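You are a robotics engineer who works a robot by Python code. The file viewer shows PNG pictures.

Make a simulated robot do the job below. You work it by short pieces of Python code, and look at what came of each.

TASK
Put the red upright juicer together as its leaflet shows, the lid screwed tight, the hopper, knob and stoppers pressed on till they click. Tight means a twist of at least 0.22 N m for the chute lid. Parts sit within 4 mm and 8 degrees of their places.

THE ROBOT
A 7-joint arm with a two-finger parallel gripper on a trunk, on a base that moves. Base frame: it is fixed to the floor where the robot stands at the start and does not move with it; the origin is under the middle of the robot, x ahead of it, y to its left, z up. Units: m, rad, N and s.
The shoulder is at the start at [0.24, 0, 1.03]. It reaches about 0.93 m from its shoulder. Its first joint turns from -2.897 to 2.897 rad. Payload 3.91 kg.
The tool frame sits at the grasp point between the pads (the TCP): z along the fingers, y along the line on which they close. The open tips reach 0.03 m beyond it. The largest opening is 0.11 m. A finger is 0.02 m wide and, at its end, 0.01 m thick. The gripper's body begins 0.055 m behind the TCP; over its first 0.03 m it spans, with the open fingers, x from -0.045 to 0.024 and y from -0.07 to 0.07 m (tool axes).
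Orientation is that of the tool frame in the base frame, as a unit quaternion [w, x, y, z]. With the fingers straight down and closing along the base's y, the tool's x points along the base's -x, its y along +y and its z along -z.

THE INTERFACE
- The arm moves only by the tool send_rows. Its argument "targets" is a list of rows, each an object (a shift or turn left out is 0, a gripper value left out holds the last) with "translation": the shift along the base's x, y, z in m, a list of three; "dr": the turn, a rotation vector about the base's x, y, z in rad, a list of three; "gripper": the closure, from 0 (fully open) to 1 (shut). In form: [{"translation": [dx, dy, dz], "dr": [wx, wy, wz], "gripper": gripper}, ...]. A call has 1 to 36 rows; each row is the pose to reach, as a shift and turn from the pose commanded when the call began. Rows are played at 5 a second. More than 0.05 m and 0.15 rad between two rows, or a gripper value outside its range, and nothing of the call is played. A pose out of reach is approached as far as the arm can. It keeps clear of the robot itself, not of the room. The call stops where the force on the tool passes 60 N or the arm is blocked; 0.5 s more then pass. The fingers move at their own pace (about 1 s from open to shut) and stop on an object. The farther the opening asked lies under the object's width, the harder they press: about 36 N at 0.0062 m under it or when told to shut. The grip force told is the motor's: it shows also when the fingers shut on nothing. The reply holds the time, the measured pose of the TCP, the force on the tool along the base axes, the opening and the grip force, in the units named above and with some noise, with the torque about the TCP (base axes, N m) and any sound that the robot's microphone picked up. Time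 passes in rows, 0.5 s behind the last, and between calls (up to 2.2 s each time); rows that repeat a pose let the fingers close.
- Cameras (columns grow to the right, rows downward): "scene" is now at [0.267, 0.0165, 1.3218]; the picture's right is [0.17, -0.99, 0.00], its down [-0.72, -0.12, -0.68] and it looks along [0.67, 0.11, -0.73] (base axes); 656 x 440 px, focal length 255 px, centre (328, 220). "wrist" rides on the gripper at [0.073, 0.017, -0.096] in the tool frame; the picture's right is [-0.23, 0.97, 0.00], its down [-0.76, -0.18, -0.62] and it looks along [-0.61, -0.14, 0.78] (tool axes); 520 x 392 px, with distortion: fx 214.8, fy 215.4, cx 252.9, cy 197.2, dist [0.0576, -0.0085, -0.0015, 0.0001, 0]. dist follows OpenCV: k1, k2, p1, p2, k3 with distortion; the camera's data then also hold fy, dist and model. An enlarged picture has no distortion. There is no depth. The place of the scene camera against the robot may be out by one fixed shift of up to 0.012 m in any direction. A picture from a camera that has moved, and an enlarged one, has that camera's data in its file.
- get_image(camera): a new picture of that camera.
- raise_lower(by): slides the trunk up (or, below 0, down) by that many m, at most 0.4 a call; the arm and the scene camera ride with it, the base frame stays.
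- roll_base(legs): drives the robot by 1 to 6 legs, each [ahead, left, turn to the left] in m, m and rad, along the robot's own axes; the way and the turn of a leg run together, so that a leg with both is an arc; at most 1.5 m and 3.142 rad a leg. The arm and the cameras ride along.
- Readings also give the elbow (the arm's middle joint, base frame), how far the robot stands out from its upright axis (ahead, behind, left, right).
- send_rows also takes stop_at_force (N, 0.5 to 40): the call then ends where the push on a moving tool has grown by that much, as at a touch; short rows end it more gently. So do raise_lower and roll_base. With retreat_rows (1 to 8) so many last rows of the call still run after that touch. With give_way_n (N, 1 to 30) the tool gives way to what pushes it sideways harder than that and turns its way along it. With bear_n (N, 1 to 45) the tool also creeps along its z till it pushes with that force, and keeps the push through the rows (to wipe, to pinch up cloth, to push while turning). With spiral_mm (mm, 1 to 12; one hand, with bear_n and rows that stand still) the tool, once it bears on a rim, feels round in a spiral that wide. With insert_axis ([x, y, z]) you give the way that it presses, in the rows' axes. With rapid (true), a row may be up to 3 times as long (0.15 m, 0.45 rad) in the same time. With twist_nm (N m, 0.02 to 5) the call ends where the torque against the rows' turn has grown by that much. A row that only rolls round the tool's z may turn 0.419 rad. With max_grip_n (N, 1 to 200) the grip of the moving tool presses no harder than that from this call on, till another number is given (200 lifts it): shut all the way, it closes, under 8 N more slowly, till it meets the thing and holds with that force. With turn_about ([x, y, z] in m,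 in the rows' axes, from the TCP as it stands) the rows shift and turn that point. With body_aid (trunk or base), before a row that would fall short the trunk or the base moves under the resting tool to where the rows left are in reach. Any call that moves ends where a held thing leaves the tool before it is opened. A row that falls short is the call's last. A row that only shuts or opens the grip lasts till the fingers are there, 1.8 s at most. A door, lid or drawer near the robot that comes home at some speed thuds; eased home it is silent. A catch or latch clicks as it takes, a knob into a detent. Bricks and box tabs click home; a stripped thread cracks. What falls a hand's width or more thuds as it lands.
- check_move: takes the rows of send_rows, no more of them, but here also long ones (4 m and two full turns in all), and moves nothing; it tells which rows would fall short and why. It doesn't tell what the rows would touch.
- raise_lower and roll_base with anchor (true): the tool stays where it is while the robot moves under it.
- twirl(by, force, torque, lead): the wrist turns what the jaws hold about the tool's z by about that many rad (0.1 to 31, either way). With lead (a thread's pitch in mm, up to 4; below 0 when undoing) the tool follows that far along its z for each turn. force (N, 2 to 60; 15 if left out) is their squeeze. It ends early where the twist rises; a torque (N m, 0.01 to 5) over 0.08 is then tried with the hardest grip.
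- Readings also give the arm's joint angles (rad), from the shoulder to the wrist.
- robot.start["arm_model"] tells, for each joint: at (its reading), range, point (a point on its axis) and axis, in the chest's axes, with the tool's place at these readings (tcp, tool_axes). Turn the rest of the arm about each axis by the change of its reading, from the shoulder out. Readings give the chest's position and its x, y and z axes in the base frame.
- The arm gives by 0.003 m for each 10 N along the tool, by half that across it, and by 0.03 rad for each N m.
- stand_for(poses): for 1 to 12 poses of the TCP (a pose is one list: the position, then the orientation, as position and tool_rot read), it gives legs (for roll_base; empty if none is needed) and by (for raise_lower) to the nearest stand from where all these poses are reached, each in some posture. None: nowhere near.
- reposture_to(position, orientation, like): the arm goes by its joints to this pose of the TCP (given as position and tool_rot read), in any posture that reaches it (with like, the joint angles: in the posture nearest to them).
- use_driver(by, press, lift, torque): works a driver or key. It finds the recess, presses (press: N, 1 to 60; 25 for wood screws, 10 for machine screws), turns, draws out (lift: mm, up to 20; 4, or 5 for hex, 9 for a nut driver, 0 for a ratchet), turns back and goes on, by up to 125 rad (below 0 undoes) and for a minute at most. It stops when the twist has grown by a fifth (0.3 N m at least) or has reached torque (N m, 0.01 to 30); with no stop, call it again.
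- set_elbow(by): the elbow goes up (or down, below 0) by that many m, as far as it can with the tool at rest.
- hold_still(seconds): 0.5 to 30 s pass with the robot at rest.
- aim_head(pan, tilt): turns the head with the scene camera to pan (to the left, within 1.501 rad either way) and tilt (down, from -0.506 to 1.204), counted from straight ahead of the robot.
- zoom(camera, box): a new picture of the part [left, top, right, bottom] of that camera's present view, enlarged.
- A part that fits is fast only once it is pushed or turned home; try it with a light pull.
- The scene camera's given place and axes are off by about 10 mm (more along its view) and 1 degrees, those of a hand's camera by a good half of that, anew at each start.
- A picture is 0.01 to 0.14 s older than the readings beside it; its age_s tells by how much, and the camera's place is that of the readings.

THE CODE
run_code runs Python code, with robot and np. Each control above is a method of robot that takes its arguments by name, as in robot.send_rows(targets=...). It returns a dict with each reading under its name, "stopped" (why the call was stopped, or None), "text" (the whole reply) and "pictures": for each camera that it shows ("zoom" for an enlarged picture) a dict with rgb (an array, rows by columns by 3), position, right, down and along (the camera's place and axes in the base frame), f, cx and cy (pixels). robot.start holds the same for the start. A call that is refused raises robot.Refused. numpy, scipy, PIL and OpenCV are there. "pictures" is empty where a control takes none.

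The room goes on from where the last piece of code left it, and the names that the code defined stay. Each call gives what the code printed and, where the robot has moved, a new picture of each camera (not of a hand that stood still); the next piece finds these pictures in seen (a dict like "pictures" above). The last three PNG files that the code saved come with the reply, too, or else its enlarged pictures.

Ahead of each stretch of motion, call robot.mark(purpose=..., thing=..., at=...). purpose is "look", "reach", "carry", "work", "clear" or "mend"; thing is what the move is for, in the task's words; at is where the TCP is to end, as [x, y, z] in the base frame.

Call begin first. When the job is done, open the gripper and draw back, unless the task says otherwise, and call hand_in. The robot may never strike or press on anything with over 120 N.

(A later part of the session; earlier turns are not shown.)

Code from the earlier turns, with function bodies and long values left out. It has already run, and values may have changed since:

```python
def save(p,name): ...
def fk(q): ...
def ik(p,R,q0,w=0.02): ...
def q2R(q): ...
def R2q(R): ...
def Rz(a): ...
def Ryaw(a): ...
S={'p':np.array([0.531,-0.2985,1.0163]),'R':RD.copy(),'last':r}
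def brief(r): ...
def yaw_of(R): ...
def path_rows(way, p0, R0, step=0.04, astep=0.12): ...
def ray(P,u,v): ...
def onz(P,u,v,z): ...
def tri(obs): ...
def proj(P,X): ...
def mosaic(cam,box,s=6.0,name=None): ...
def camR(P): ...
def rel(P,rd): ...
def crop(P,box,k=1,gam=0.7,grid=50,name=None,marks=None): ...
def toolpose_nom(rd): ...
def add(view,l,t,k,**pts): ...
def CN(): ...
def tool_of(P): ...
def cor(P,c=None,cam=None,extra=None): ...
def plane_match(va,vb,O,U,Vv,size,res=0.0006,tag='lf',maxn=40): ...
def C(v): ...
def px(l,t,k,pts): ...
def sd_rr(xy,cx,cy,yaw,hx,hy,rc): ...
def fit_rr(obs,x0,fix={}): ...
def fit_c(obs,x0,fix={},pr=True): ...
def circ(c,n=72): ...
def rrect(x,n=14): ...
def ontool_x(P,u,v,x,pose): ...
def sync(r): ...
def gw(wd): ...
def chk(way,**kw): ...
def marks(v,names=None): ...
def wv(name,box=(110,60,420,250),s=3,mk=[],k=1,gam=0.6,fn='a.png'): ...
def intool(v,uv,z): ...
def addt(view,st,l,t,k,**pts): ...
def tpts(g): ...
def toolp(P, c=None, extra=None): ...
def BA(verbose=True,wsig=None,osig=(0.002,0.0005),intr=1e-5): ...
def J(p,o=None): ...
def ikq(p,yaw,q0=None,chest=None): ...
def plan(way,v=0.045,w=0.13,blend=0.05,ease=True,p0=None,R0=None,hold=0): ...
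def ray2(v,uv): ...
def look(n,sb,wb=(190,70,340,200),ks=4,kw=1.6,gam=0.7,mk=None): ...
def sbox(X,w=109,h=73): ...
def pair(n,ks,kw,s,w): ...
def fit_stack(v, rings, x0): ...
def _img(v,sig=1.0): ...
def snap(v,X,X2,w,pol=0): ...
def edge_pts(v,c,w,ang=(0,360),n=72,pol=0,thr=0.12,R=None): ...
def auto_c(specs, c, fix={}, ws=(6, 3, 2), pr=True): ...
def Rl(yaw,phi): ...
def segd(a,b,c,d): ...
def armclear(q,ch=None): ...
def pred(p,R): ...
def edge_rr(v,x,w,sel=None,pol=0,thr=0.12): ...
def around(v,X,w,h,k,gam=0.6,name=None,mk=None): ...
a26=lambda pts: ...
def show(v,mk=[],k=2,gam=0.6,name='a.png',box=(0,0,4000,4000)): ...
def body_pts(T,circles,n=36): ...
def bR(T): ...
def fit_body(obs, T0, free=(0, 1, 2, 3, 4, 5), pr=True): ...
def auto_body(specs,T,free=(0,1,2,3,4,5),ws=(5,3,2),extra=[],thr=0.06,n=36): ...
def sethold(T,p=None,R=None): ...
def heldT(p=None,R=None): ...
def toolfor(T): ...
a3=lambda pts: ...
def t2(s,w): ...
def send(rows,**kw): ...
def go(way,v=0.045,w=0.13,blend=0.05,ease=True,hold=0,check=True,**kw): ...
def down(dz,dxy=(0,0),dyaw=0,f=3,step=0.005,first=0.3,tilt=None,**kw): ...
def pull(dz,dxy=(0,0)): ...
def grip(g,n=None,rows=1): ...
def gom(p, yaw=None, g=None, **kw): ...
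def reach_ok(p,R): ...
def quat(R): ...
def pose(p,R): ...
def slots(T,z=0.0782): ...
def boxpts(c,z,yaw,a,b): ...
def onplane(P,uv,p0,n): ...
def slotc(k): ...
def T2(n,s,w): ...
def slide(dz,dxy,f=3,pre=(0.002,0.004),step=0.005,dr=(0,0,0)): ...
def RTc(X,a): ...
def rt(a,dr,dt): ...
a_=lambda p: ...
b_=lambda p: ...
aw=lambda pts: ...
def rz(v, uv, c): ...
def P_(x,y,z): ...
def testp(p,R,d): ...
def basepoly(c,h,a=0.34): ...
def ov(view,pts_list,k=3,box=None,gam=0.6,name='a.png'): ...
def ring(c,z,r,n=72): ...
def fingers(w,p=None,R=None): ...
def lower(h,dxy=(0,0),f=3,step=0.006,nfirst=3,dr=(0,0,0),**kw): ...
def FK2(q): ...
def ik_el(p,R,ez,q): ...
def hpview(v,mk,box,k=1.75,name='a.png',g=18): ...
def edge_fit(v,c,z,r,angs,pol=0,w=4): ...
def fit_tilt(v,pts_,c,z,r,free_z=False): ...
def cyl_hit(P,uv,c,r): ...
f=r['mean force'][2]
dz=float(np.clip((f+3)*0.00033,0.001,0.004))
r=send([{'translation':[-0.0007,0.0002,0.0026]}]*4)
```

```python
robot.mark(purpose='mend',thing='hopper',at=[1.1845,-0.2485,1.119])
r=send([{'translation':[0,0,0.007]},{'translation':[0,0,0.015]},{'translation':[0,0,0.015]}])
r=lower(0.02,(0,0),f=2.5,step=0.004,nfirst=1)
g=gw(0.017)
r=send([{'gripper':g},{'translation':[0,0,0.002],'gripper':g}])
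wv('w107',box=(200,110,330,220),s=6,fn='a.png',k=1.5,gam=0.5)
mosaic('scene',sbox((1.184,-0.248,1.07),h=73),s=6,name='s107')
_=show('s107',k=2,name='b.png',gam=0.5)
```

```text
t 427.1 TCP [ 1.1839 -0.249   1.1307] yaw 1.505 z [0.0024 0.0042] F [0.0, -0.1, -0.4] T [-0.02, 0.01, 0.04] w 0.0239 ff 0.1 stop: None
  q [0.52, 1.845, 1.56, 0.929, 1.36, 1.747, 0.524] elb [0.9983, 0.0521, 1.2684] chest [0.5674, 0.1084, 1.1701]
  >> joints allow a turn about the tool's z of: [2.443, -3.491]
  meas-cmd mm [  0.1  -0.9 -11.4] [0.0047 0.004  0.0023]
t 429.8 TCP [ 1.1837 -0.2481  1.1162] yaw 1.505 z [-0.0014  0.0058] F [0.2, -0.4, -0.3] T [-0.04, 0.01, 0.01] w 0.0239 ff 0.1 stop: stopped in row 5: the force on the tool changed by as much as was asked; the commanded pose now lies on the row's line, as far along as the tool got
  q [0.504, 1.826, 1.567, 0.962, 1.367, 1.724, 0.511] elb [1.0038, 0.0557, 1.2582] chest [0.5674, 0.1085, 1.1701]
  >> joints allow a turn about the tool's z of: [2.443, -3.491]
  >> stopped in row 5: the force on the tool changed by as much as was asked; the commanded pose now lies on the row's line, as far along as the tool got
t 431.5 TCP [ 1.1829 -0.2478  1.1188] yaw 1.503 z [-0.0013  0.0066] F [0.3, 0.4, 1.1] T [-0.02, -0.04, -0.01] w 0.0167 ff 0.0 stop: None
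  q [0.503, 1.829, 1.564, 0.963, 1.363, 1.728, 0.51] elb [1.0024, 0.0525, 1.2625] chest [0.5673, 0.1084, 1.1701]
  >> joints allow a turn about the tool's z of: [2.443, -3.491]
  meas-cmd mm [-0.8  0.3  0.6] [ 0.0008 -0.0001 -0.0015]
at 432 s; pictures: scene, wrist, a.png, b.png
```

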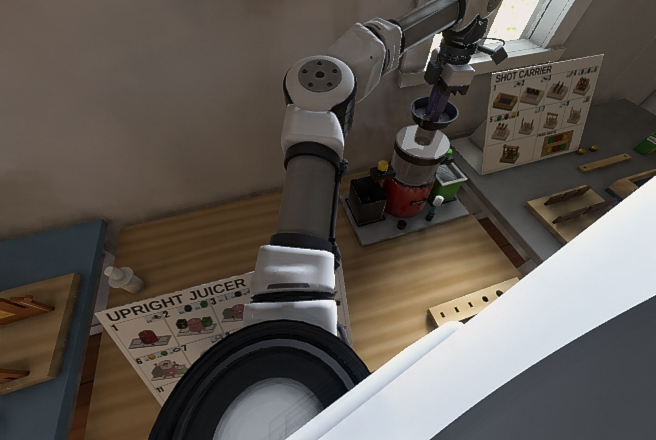

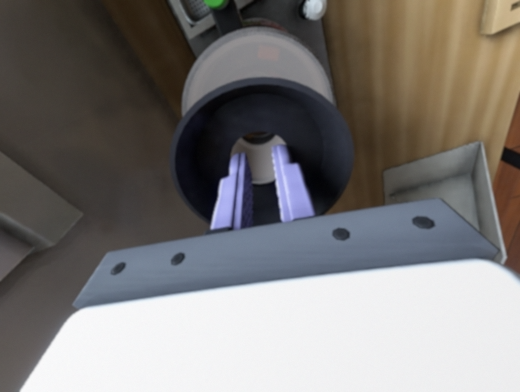

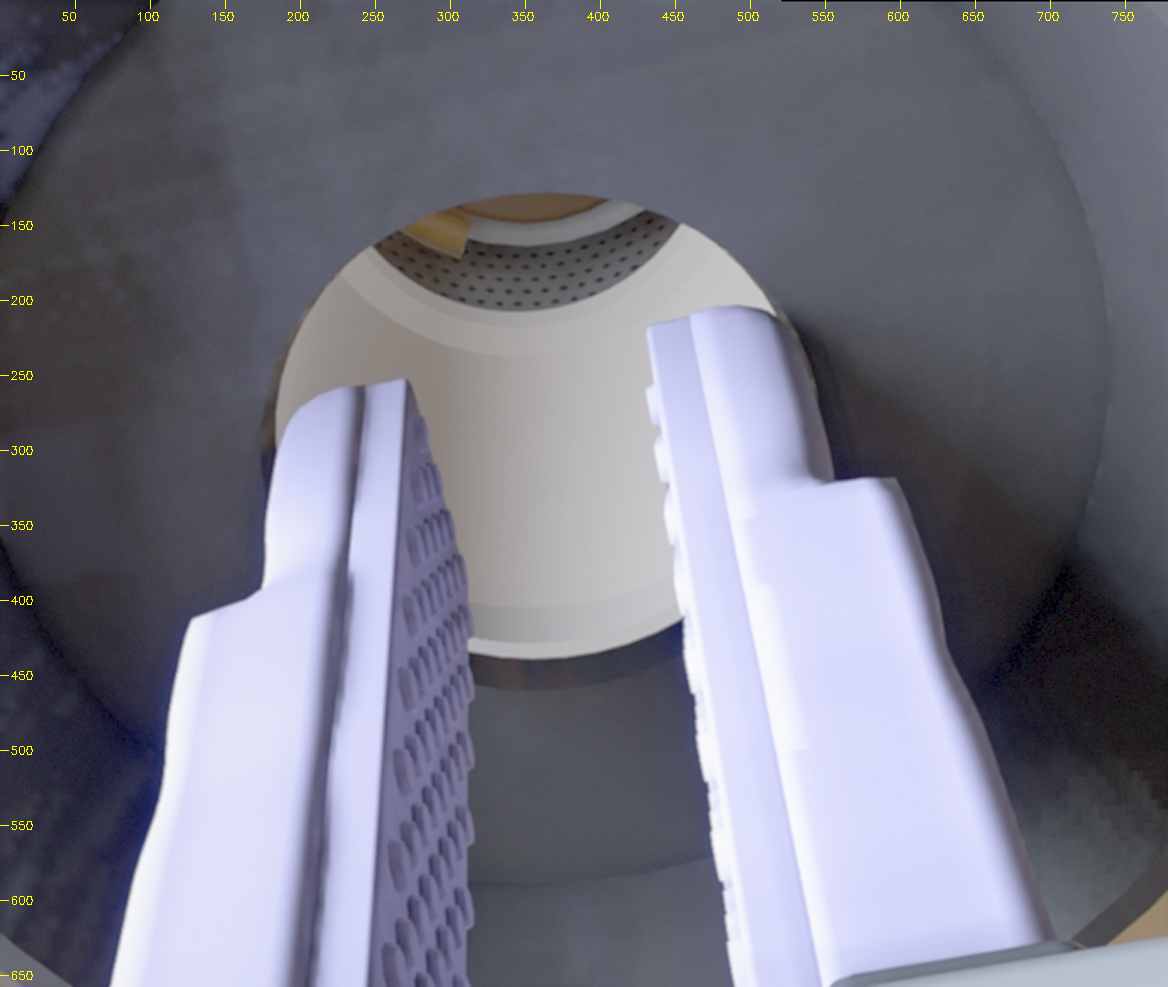

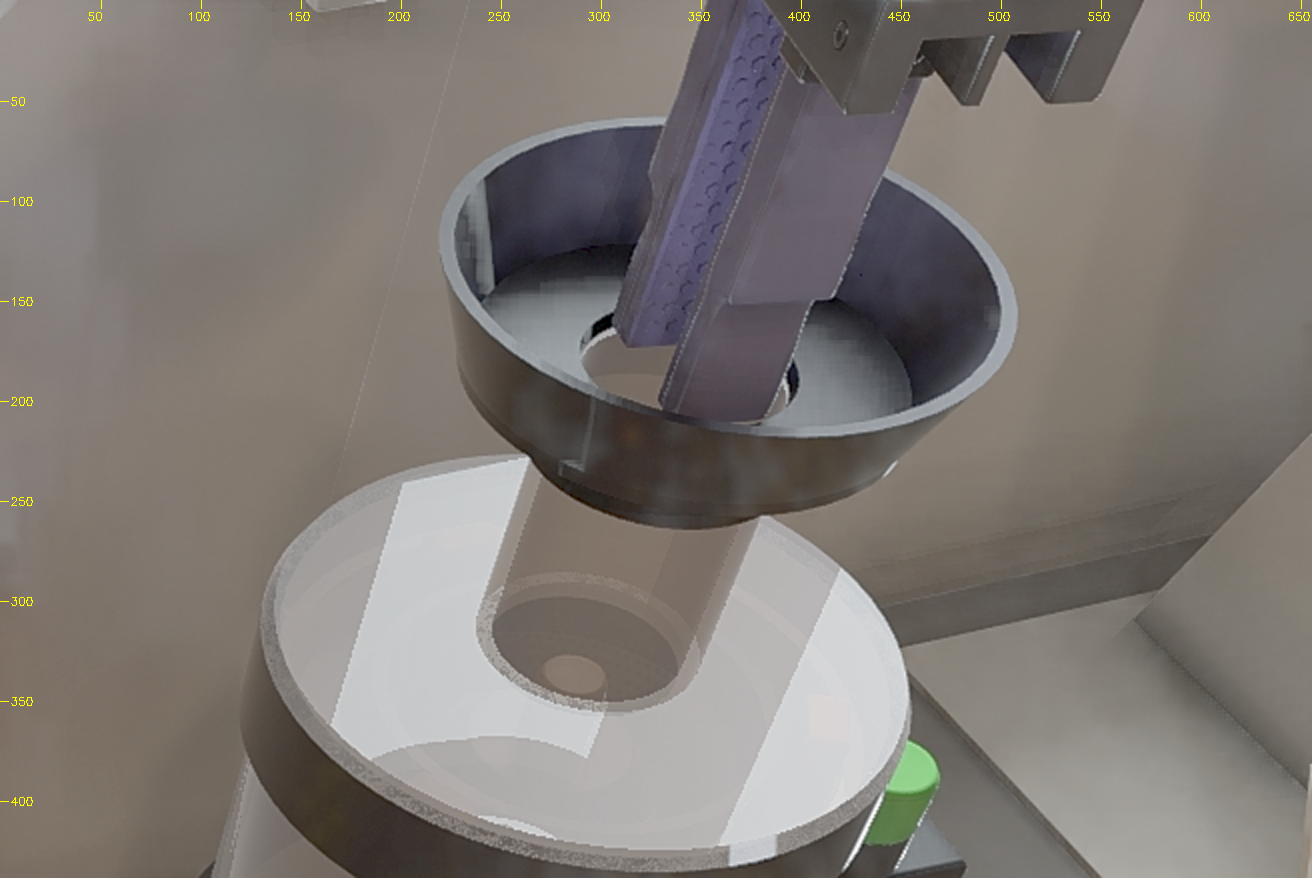

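```python
h12=px(0,0,1.5,[(259,450),(275,365),(330,282),(420,220),(545,192),(655,211),(740,262),(790,325),(480,686),(535,690),(620,681),(680,660)])
a=fit_c([('w107',h12)],[1.184,-0.248,1.09,0.0217],fix={'r':0.0217}); print(np.round(S['R'].T@(np.array(a[:3])-S['p']),4))
for v,pp in (('s103',[(448,222),(462,172),(510,132),(580,111),(650,106),(910,165),(970,205),(1015,258),(1028,303),(1012,355),(962,394),(890,419),(810,425),(690,412),(585,378),(508,326),(461,268)]),
             ('s107',[(439,240),(453,188),(500,146),(570,123),(650,117),(895,174),(960,217),(1005,270),(1018,315),(1002,367),(952,406),(880,431),(800,437),(680,426),(575,392),(498,341),(452,284)])):
    fit_c([(v,px(0,0,2,pp))],[1.184,-0.248,1.1136,0.0553],fix={'z':1.1136})
```

```text
{'cx': 1.1837, 'cy': -0.2482, 'z': 1.0894, 'r': 0.0217} res [ 0.1  0.1 -0.  -0.1  0.   0.  -0.  -0.1 -0.1 -0.2  0.1  0.3]
[ 0.0005 -0.0008  0.0294]
{'cx': 1.1792, 'cy': -0.2473, 'z': 1.1136, 'r': 0.0554} res [-0.3  0.8  1.4  0.8 -0.2 -0.4 -0.3 -0.1  0.1  0.3  0.1  0.4 -0.1 -0.1  0.2 -0.9 -0.9]
{'cx': 1.1757, 'cy': -0.2435, 'z': 1.1136, 'r': 0.0553} res [-0.5  0.1  0.9  0.8 -0.1 -0.4 -0.3 -0.   0.1  0.3 -0.   0.2 -0.4  0.3  0.5 -0.4 -0.8]
at 432 s; pictures: none, as the robot has not moved
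```

```python
robot.mark(purpose='work',thing='hopper',at=[1.184,-0.248,1.12])
g=gw(0.054)
r=send([{'translation':[0.0005,0,0.0065],'gripper':gw(0.017)},{'translation':[0.0008,0,0.0065],'gripper':gw(0.017)},{'translation':[0.0008,0,0.0065],'gripper':g}])
r=send([{}]*9,bear_n=22,insert_axis=[0,0,-1])
print(r['text'])
wv('w108',box=(200,110,330,220),s=6,fn='a.png',k=1.5,gam=0.5)
mosaic('scene',sbox((1.184,-0.248,1.07),h=73),s=6,name='s108')
_=show('s108',k=2,name='b.png',gam=0.5)
```

```text
t 432.8 TCP [ 1.1829 -0.2482  1.125 ] yaw 1.506 z [-0.0017  0.0071] F [0.2, -0.4, 0.1] T [0.02, 0.02, -0.03] w 0.0538 ff 0.2 stop: None
  q [0.511, 1.838, 1.562, 0.944, 1.361, 1.738, 0.518] elb [0.9981, 0.0572, 1.265] chest [0.5674, 0.1084, 1.1701]
  >> joints allow a turn about the tool's z of: [2.443, -3.491]
  meas-cmd mm [-1.6 -0.1  0.3] [0.0013 0.0003 0.0008]
t 434.8 TCP [ 1.1836 -0.2473  1.1186] yaw 1.505 z [ 0.0032 -0.0012] F [4.0, -1.7, 20.7] T [-0.03, 0.19, -0.02] w 0.0536 ff 0.0 stop: None
  q [0.504, 1.826, 1.564, 0.956, 1.367, 1.723, 0.515] elb [1.002, 0.0551, 1.2604] chest [0.5658, 0.1093, 1.1695]
  >> mean force: [3.2, -1.19, 15.95]
  >> joints allow a turn about the tool's z of: [2.443, -3.491]
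  >> heard: snap
t: 434.8
position: [1.1851, -0.2477, 1.1195]
tool_rot: [0.0, -0.683, 0.73, -0.002]
force: [4.0, -1.7, 20.7]
mean force: [3.2, -1.19, 15.95]
wrist_torque: [-0.03, 0.19, -0.02]
width: 0.0536
finger_force: 0.0
joint angles: [0.504, 1.826, 1.564, 0.956, 1.367, 1.723, 0.515]
elbow: [1.002, 0.0551, 1.2604]
joints allow a turn about the tool's z of: [2.443, -3.491]
trunk travel left (down, up): [-0.685, -0.003]
robot x, y, heading: [0.439, 0.0594, 0.356]
stands out: [0.655, 0.34, 0.34, 0.634]
chest position: [0.5658, 0.1093, 1.1695]
chest axes: [[0.9374, 0.3482, 0.0012], [-0.3482, 0.9374, -0.0012], [-0.0015, 0.0007, 1.0]]
head pan, tilt: [-0.55, 0.951]
heard: snap
at 435 s; pictures: scene, wrist, a.png, b.png
```

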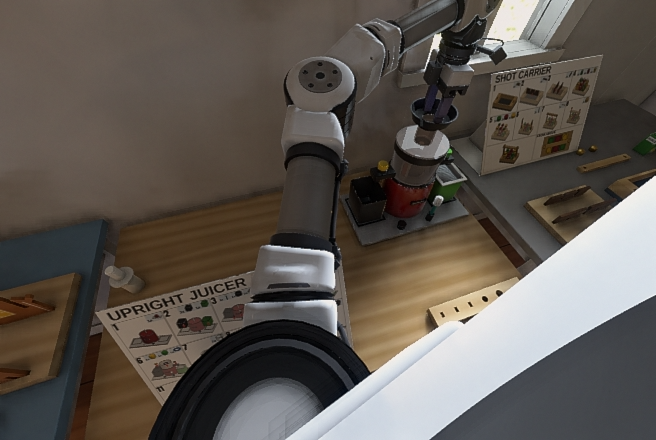

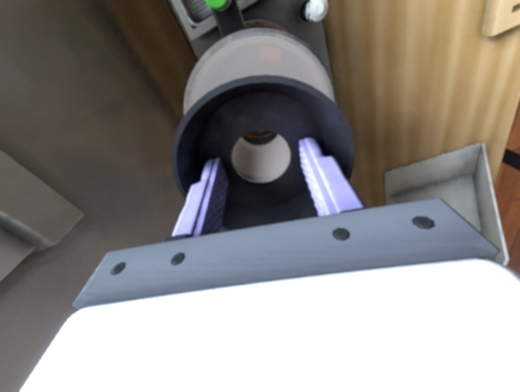

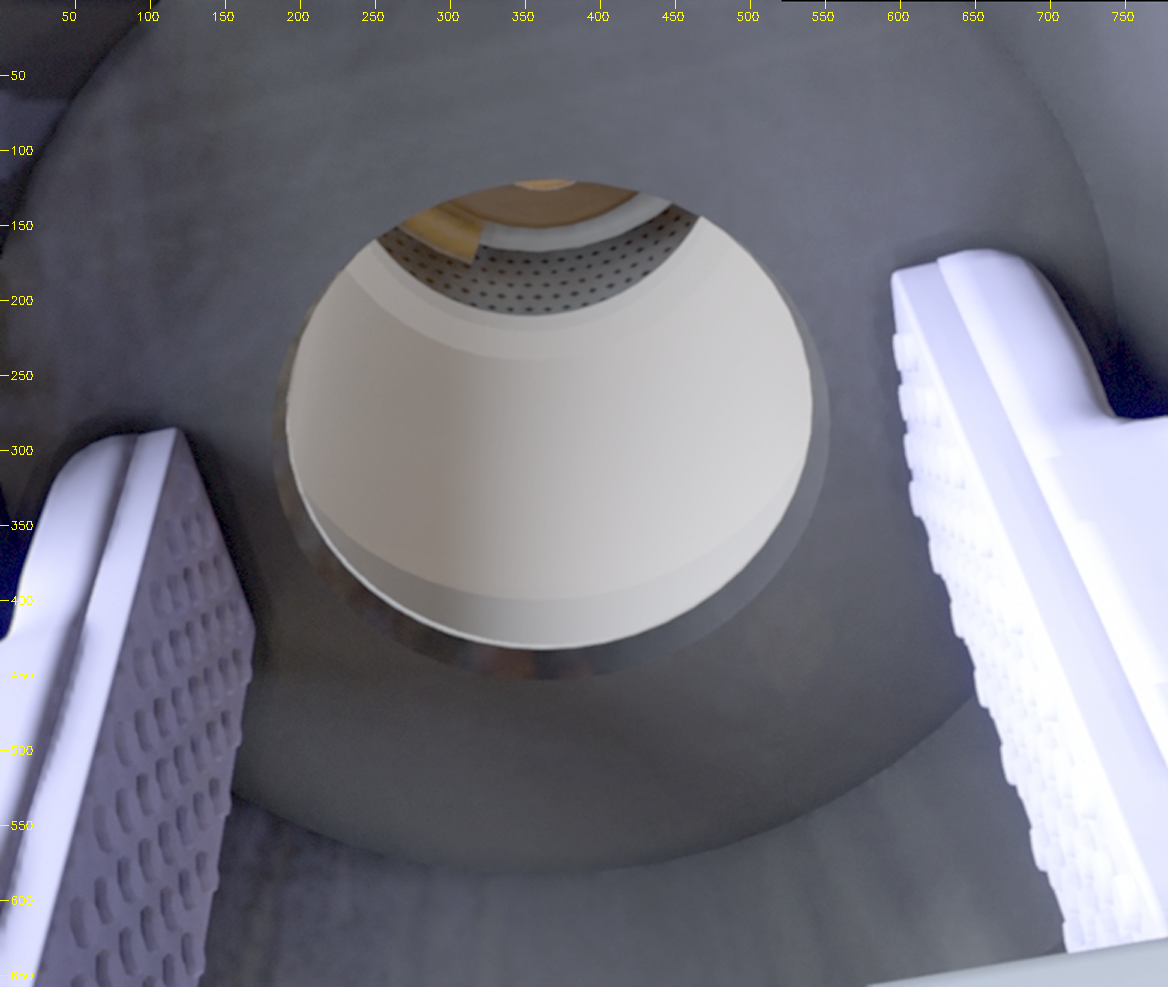

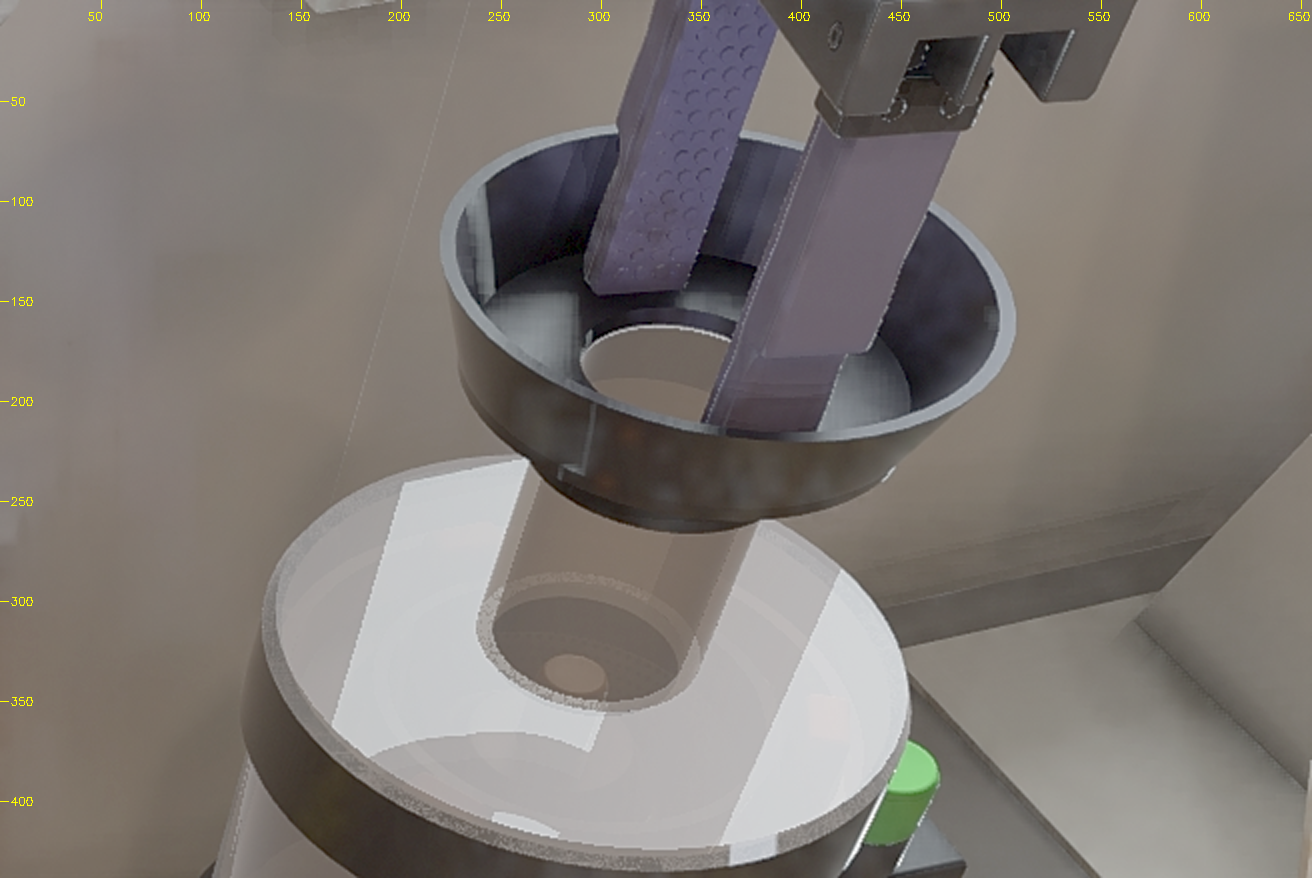

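```python
g=gw(0.054)
r=send([{'translation':[0,0,0.006],'gripper':g},{'translation':[0,0,0.0135],'gripper':g},{'translation':[0,0,0.0135],'gripper':g}])
g=gw(0.078)
r=send([{'gripper':g}]*4)
f0=r['mean force'][2]
r=send([{'translation':[0,0,0.0022]}]*4)
f1=r['mean force'][2]
print(f0,f1)
wv('w109',box=(200,110,330,220),s=6,fn='a.png',k=1.5,gam=0.5)
mosaic('scene',sbox((1.184,-0.248,1.07),h=73),s=6,name='s109')
_=show('s109',k=2,name='b.png',gam=0.5)
```

```text
t 435.7 TCP [ 1.184  -0.2474  1.1204] yaw 1.505 z [-0.0006  0.0034] F [-0.6, 0.3, -0.2] T [0.04, -0.01, 0.01] w 0.0537 ff 0.2 stop: None
  q [0.506, 1.831, 1.562, 0.956, 1.363, 1.728, 0.515] elb [0.9995, 0.0558, 1.2591] chest [0.5676, 0.1086, 1.1698]
  >> joints allow a turn about the tool's z of: [2.443, -3.491]
  meas-cmd mm [  0.4  -0.1 -11.8] [0.0046 0.0038 0.0003]
t 441.4 TCP [ 1.1842 -0.2472  1.1202] yaw 1.506 z [-0.0003  0.0038] F [0.1, 1.0, -0.9] T [0.04, -0.01, 0.01] w 0.0713 ff 0.1 stop: None
  q [0.504, 1.831, 1.564, 0.958, 1.363, 1.728, 0.513] elb [0.9997, 0.0574, 1.2613] chest [0.5678, 0.1085, 1.17]
  >> mean force: [0.41, 0.14, -0.91]
  >> joints allow a turn about the tool's z of: [2.443, -3.491]
  meas-cmd mm [  0.6   0.1 -11.9] [0.005  0.0035 0.0009]
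t 443.1 TCP [ 1.1845 -0.2473  1.1203] yaw 1.505 z [-0.0011  0.0042] F [-1.0, 0.7, -4.7] T [-0.02, 0.04, 0.02] w 0.0713 ff 0.1 stop: None
  q [0.504, 1.831, 1.564, 0.956, 1.363, 1.728, 0.513] elb [0.9992, 0.0574, 1.2629] chest [0.568, 0.1084, 1.1699]
  >> mean force: [-0.56, 0.2, -4.61]
  >> joints allow a turn about the tool's z of: [2.443, -3.491]
  meas-cmd mm [  0.9   0.  -14. ] [0.0054 0.0043 0.0006]
-0.91 -4.61
at 450 s; pictures: scene, wrist, a.png, b.png
```

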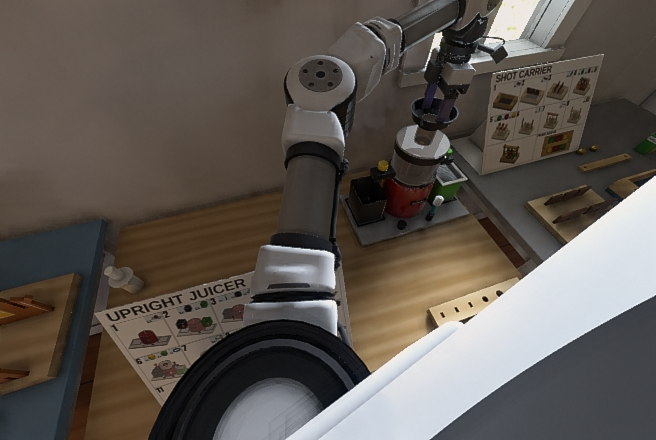

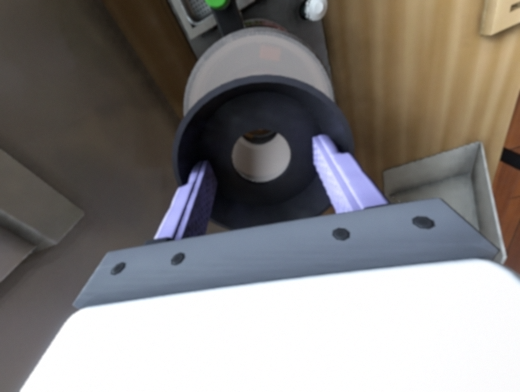

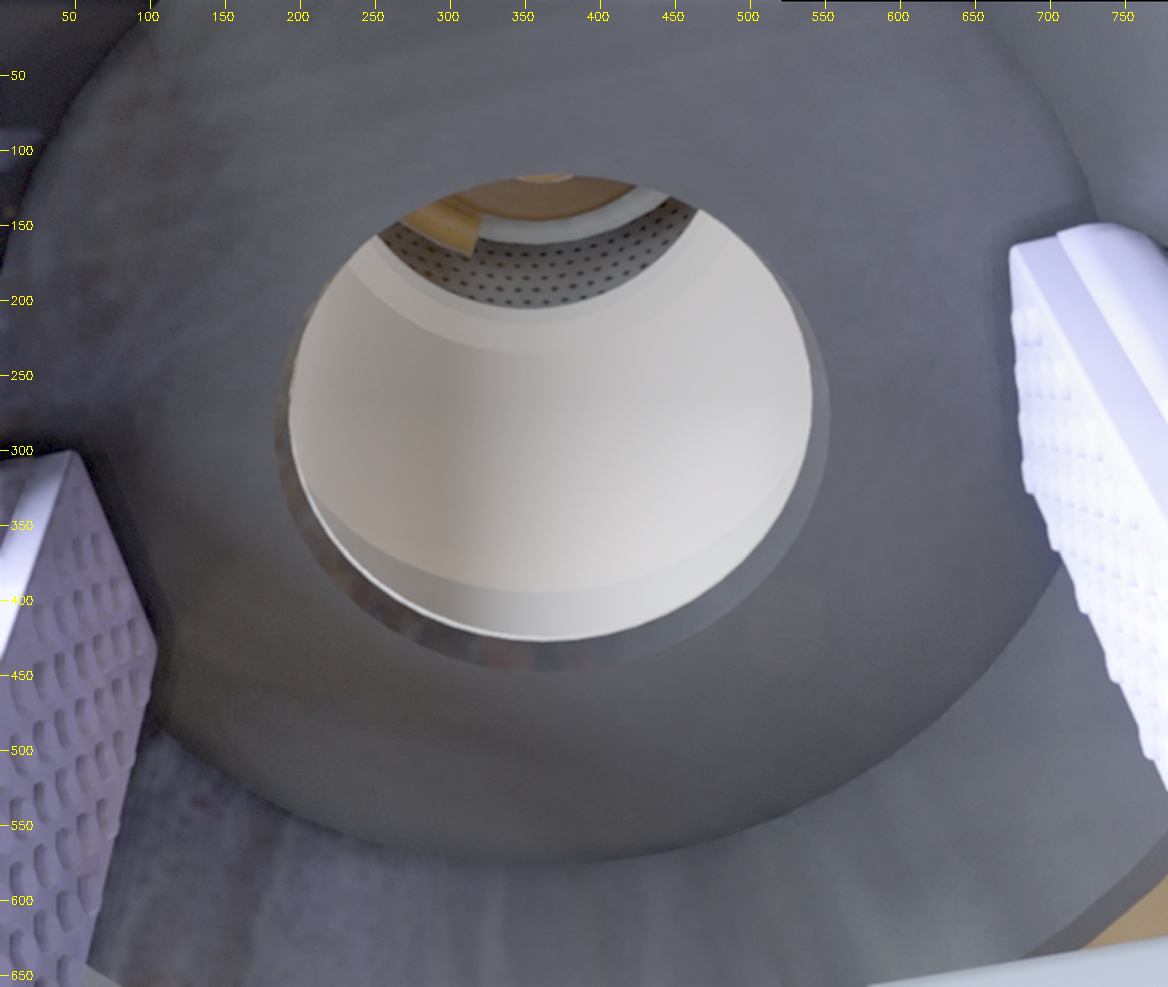

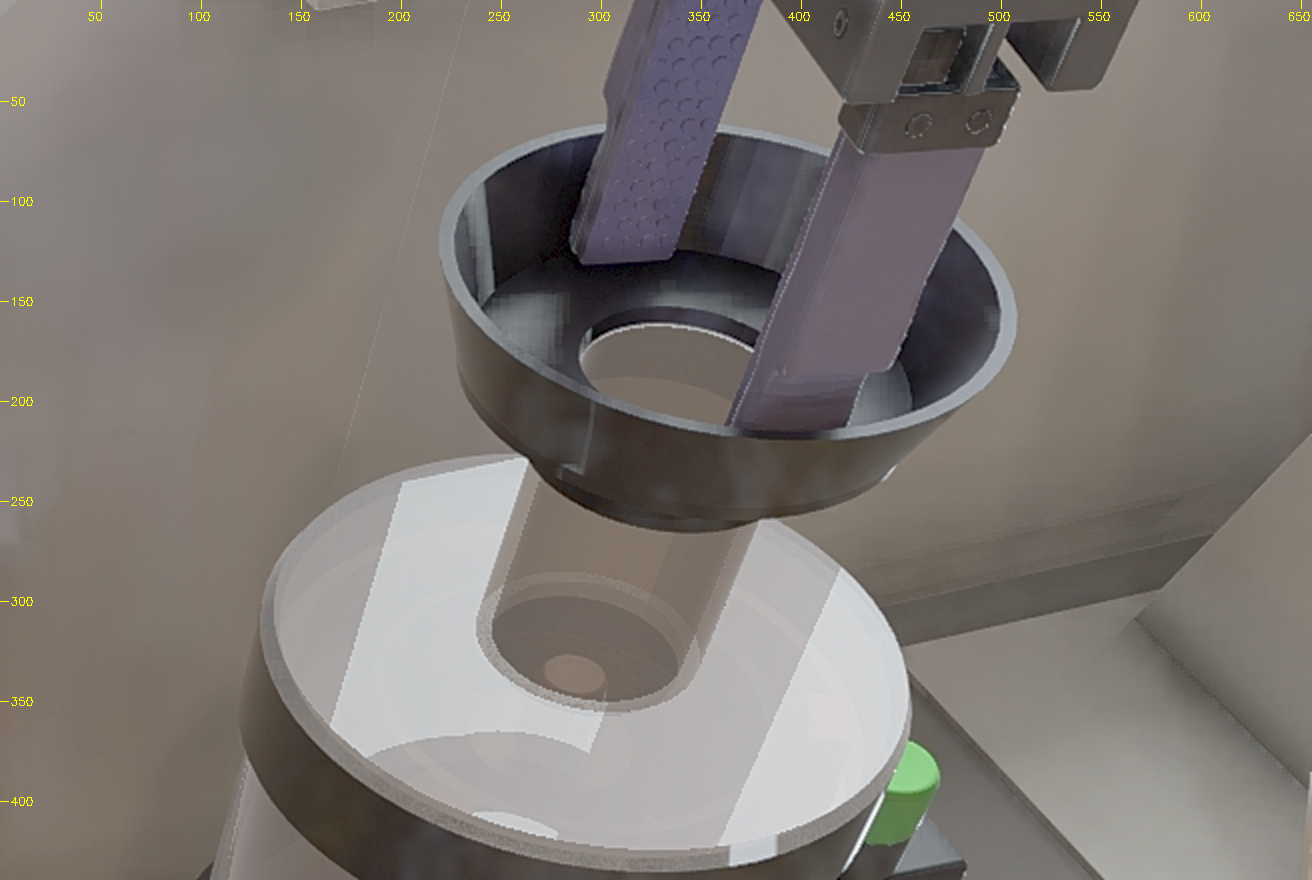

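```python
h13=px(0,0,1.5,[(275,435),(292,345),(345,265),(435,200),(555,175),(665,195),(755,255),(812,335),(830,415),(805,510),(740,595),(640,655),(535,672),(420,645),(335,585),(288,505)])
HOLE=fit_c([('w109',h13)],[1.184,-0.248,1.089,0.0217],fix={'r':0.0217})
pt_w=[(508,450),(525,405),(570,363),(625,345),(662,355),(674,385),(660,430),(615,477),(560,495),(522,483)]
pt_s=px(0,0,2,[(177,693),(195,660),(230,637),(262,633),(281,650),(272,682),(240,708),(205,717),(184,711)])
PTOP=fit_c([('w82b',pt_w),('s80a',pt_s)],[1.0315,0.582,0.872,0.009])
fl_w=[(198,390),(215,300),(270,212),(350,145),(460,107),(545,122),(598,175),(611,240),(603,295),(450,485),(330,523),(250,503),(208,450)]
fl_s=px(0,0,2,[(243,820),(258,770),(365,660),(420,638),(470,633),(520,655),(545,700),(535,755),(490,815),(420,868),(340,890),(275,875)])
PFL=fit_c([('w82b',fl_w),('s80a',fl_s)],[1.0315,0.582,0.829,0.028])
pb_w=[(98,275),(115,200),(170,145),(240,124),(108,320)]
pb_s=px(0,0,2,[(545,948),(585,956),(640,938),(690,895),(717,845),(705,803)])
PB=fit_c([('w82b',pb_w),('s80a',pb_s)],[1.0315,0.582,0.759,0.0195],fix={'z':0.7595})
hb_w=[(320,365),(335,315),(380,270),(435,254)]
hb_s=px(0,0,2,[(350,804),(385,806),(425,785),(450,750),(452,725)])
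_=fit_c([('w82b',hb_w),('s80a',hb_s)],[1.0315,0.582,PFL[2],0.011],fix={'z':PFL[2]})
```

```text
{'cx': 1.1843, 'cy': -0.2474, 'z': 1.0877, 'r': 0.0217} res [-0.  -0.1 -0.1  0.1  0.1  0.  -0.1  0.1  0.3 -0.1 -0.3 -0.   0.1  0.1  0.1 -0. ]
{'cx': 1.0306, 'cy': 0.5818, 'z': 0.8726, 'r': 0.009} res [ 0.  -0.3 -0.7 -0.7 -0.3  0.   0.4  0.7  0.3  0.1 -0.5 -0.2  0.1  0.3  0.5  0.8  0.3 -0.4 -0.5]
{'cx': 1.0306, 'cy': 0.5819, 'z': 0.828, 'r': 0.0283} res [-0.5  0.   0.2  0.  -0.3 -0.4 -0.1  0.1  0.3  0.5  0.4  0.2 -0.2 -0.5 -0.8  0.4  0.4  0.1 -0.9 -0.3  0.5  0.3  0.7 -0.3 -1. ]
{'cx': 1.0309, 'cy': 0.5819, 'z': 0.7595, 'r': 0.0196} res [-0.4  0.5 -0.1 -0.4 -0.   0.1  0.1  0.  -0.2  0.5  0.1]
{'cx': 1.0305, 'cy': 0.582, 'z': 0.828, 'r': 0.0104} res [ 0.2 -0.3 -0.5 -0.2 -0.1 -0.   0.1  0.2  0.7]
at 450 s; pictures: none, as the robot has not moved
```

```python
PU=np.array([1.0306,0.5819])
for z in (0.93,0.863):
    q,cl=pred(np.array([PU[0],PU[1],z]),Ryaw(1.5)); print(z,q,cl); print(np.round(FK2(q)[2],3)[3:6])
```

```text
0.93 [-1.27  1.56  1.64  1.5   1.58  1.5   1.76] {'elbow': array([0.678, 0.505, 1.162]), 'upper': np.float64(0.26), 'fore': np.float64(0.162), 'elb': np.float64(0.236), 'wrist': np.float64(0.212)}
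[[0.677 0.505 1.164]
 [0.787 0.554 1.155]
 [1.029 0.584 1.138]]
0.863 [-1.25  1.52  1.77  1.47  1.61  1.36  1.76] {'elbow': array([0.685, 0.503, 1.143]), 'upper': np.float64(0.247), 'fore': np.float64(0.13), 'elb': np.float64(0.219), 'wrist': np.float64(0.208)}
[[0.684 0.503 1.145]
 [0.791 0.553 1.12 ]
 [1.029 0.583 1.071]]
at 450 s; pictures: none, as the robot has not moved
```

```python
robot.mark(purpose='clear',thing='hopper',at=[1.18,-0.245,1.16])
g=gw(0.05)
r=send([{'translation':[0,0,-0.0015],'gripper':g},{'translation':[0,0,0.004],'gripper':g},{'translation':[0,0,0.022],'gripper':g},{'translation':[-0.002,0.004,0.04],'gripper':g}])
S['cmd']=None; S['yaw']=1.505
robot.mark(purpose='reach',thing='pusher',at=[PU[0],PU[1],0.863])
way=[((1.14,-0.05,1.16),1.5,gw(0.045)),((1.07,0.42,1.07),1.5,None),((PU[0],PU[1],0.93),1.5,gw(0.045))]
chk(way,v=0.05,blend=[0.1,0.12])
r=go(way,v=0.05,blend=[0.1,0.12])
print(armclear(S['last']['joint angles']))
wv('w110',box=(150,60,380,240),s=4,fn='a.png',k=1.3)
mosaic('scene',sbox((PU[0],PU[1],0.86),h=73),s=6,name='s110')
_=show('s110',k=2,name='b.png')
```

```text
t 451.7 TCP [ 1.1822 -0.2427  1.1624] yaw 1.505 z [-0.0007  0.0028] F [0.5, 0.7, -0.1] T [-0.02, 0.0, 0.02] w 0.0504 ff 0.1 stop: None
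  q [0.52, 1.885, 1.541, 0.904, 1.34, 1.789, 0.539] elb [0.9922, 0.0515, 1.2806] chest [0.5675, 0.1087, 1.17]
  >> joints allow a turn about the tool's z of: [2.443, -3.665]
  meas-cmd mm [  0.6   0.6 -11.9] [0.004  0.0039 0.0008]
20 rows: every row is in reach
t 456.3 TCP [1.0291 0.5801 0.9312] yaw 1.497 z [ 0.001  -0.0011] F [-0.4, -0.1, -0.5] T [0.02, -0.01, -0.01] w 0.0453 ff 0.1 stop: None
  q [-1.271, 1.508, 1.588, 1.508, 1.63, 1.55, 1.763] elb [0.6776, 0.5037, 1.1464] chest [0.5686, 0.1086, 1.1698]
  >> joints allow a turn about the tool's z of: [1.222, -4.712]
  meas-cmd mm [-1.5 -1.8  1.2] [-0.0011 -0.001  -0.0035]
{'elbow': array([0.678, 0.504, 1.147]), 'upper': np.float64(0.252), 'fore': np.float64(0.156), 'elb': np.float64(0.227), 'wrist': np.float64(0.213)}
at 456 s; pictures: scene, wrist, a.png, b.png
```

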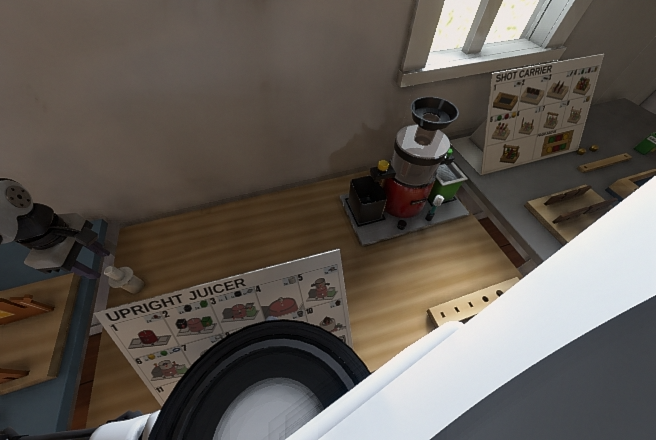

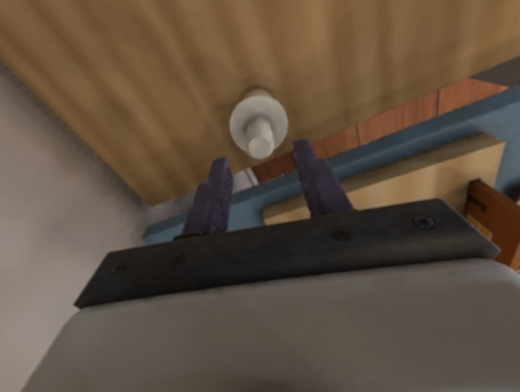

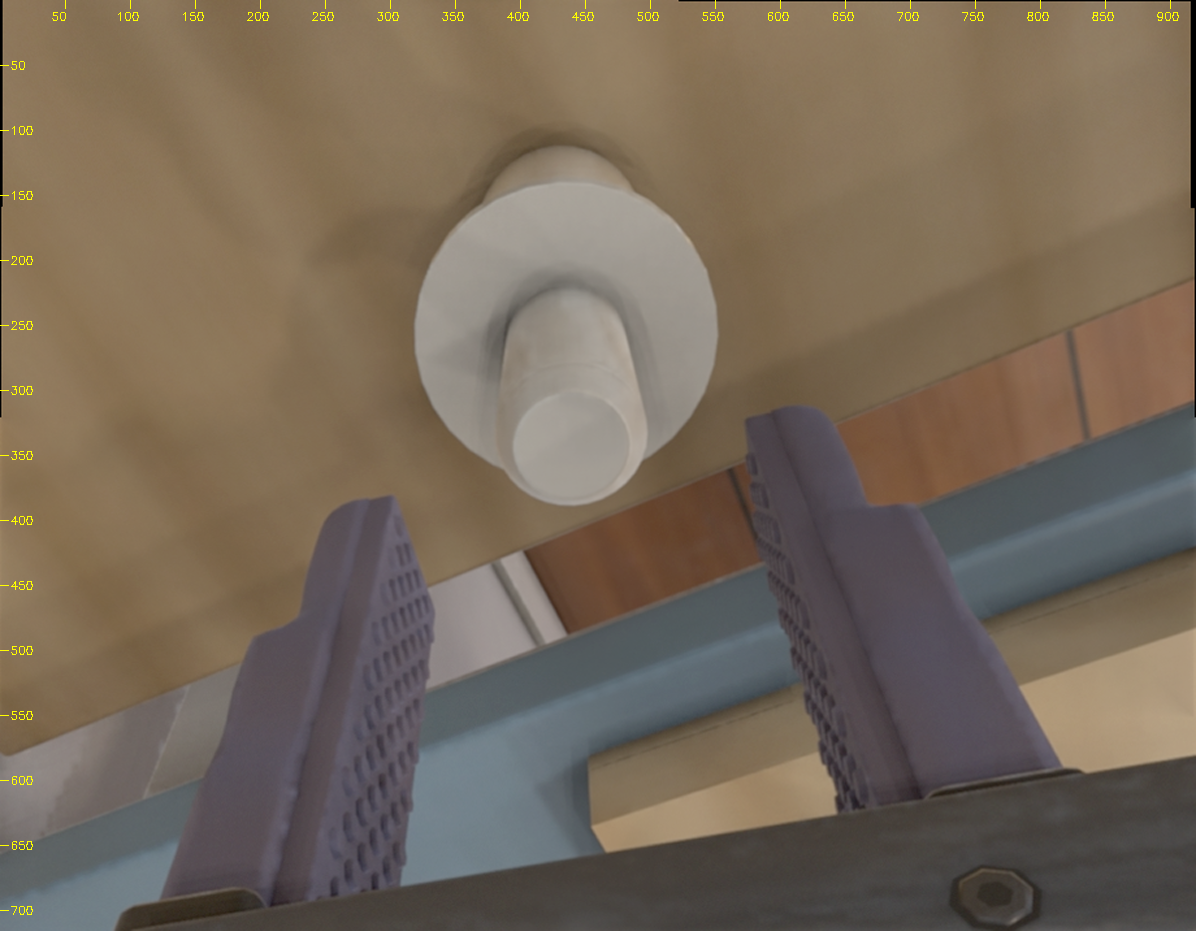

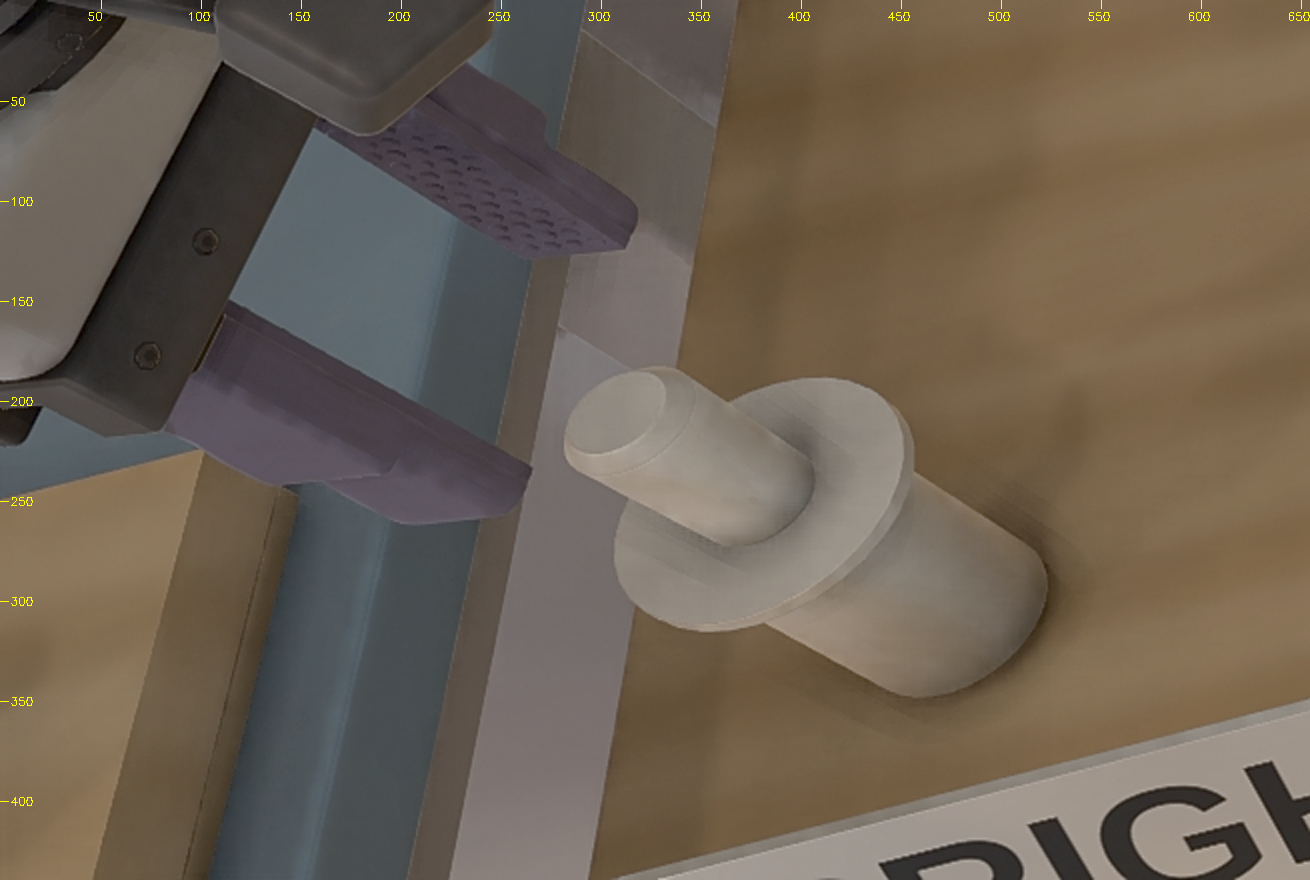

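```python
fw=px(0,0,1.3,[(414,335),(430,265),(480,208),(565,181),(650,203),(703,262),(718,330),(700,400),(655,452),(435,410),(490,463)])
a=fit_c([('w110',fw)],[1.0306,0.5819,0.828,0.0283],fix={'z':0.828})
print(np.round(onz(C('w110'),571/1.3,445/1.3,0.8726),4))
assert np.hypot(a[0]-PU[0],a[1]-PU[1])<0.004
r=gom((a[0],a[1],0.864),1.5,gw(0.034),v=0.03)
print(armclear(S['last']['joint angles']))
wv('w111',box=(180,80,350,240),s=5,fn='a.png',k=1.3)
mosaic('scene',sbox((PU[0],PU[1],0.83),h=73),s=6,name='s111')
_=show('s111',k=2,name='b.png')
```

```text
{'cx': 1.0303, 'cy': 0.5824, 'z': 0.828, 'r': 0.0283} res [-0.1  0.  -0.  -0.1  0.1  0.1 -0.1 -0.1  0.   0.   0. ]
[1.0302 0.582  0.8726]
t 457.3 TCP [1.0312 0.5821 0.8627] yaw 1.497 z [ 0.0012 -0.0033] F [0.4, 0.5, -0.1] T [0.0, -0.03, 0.01] w 0.0343 ff 0.1 stop: None
  q [-1.255, 1.426, 1.67, 1.459, 1.702, 1.457, 1.782] elb [0.682, 0.5004, 1.1132] chest [0.5686, 0.1086, 1.1698]
  >> joints allow a turn about the tool's z of: [1.222, -4.887]
  meas-cmd mm [-0.5 -2.1 -0.1] [-0.0033 -0.0012 -0.0033]
{'elbow': array([0.683, 0.5  , 1.114]), 'upper': np.float64(0.236), 'fore': np.float64(0.121), 'elb': np.float64(0.206), 'wrist': np.float64(0.211)}
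at 457 s; pictures: scene, wrist, a.png, b.png
```

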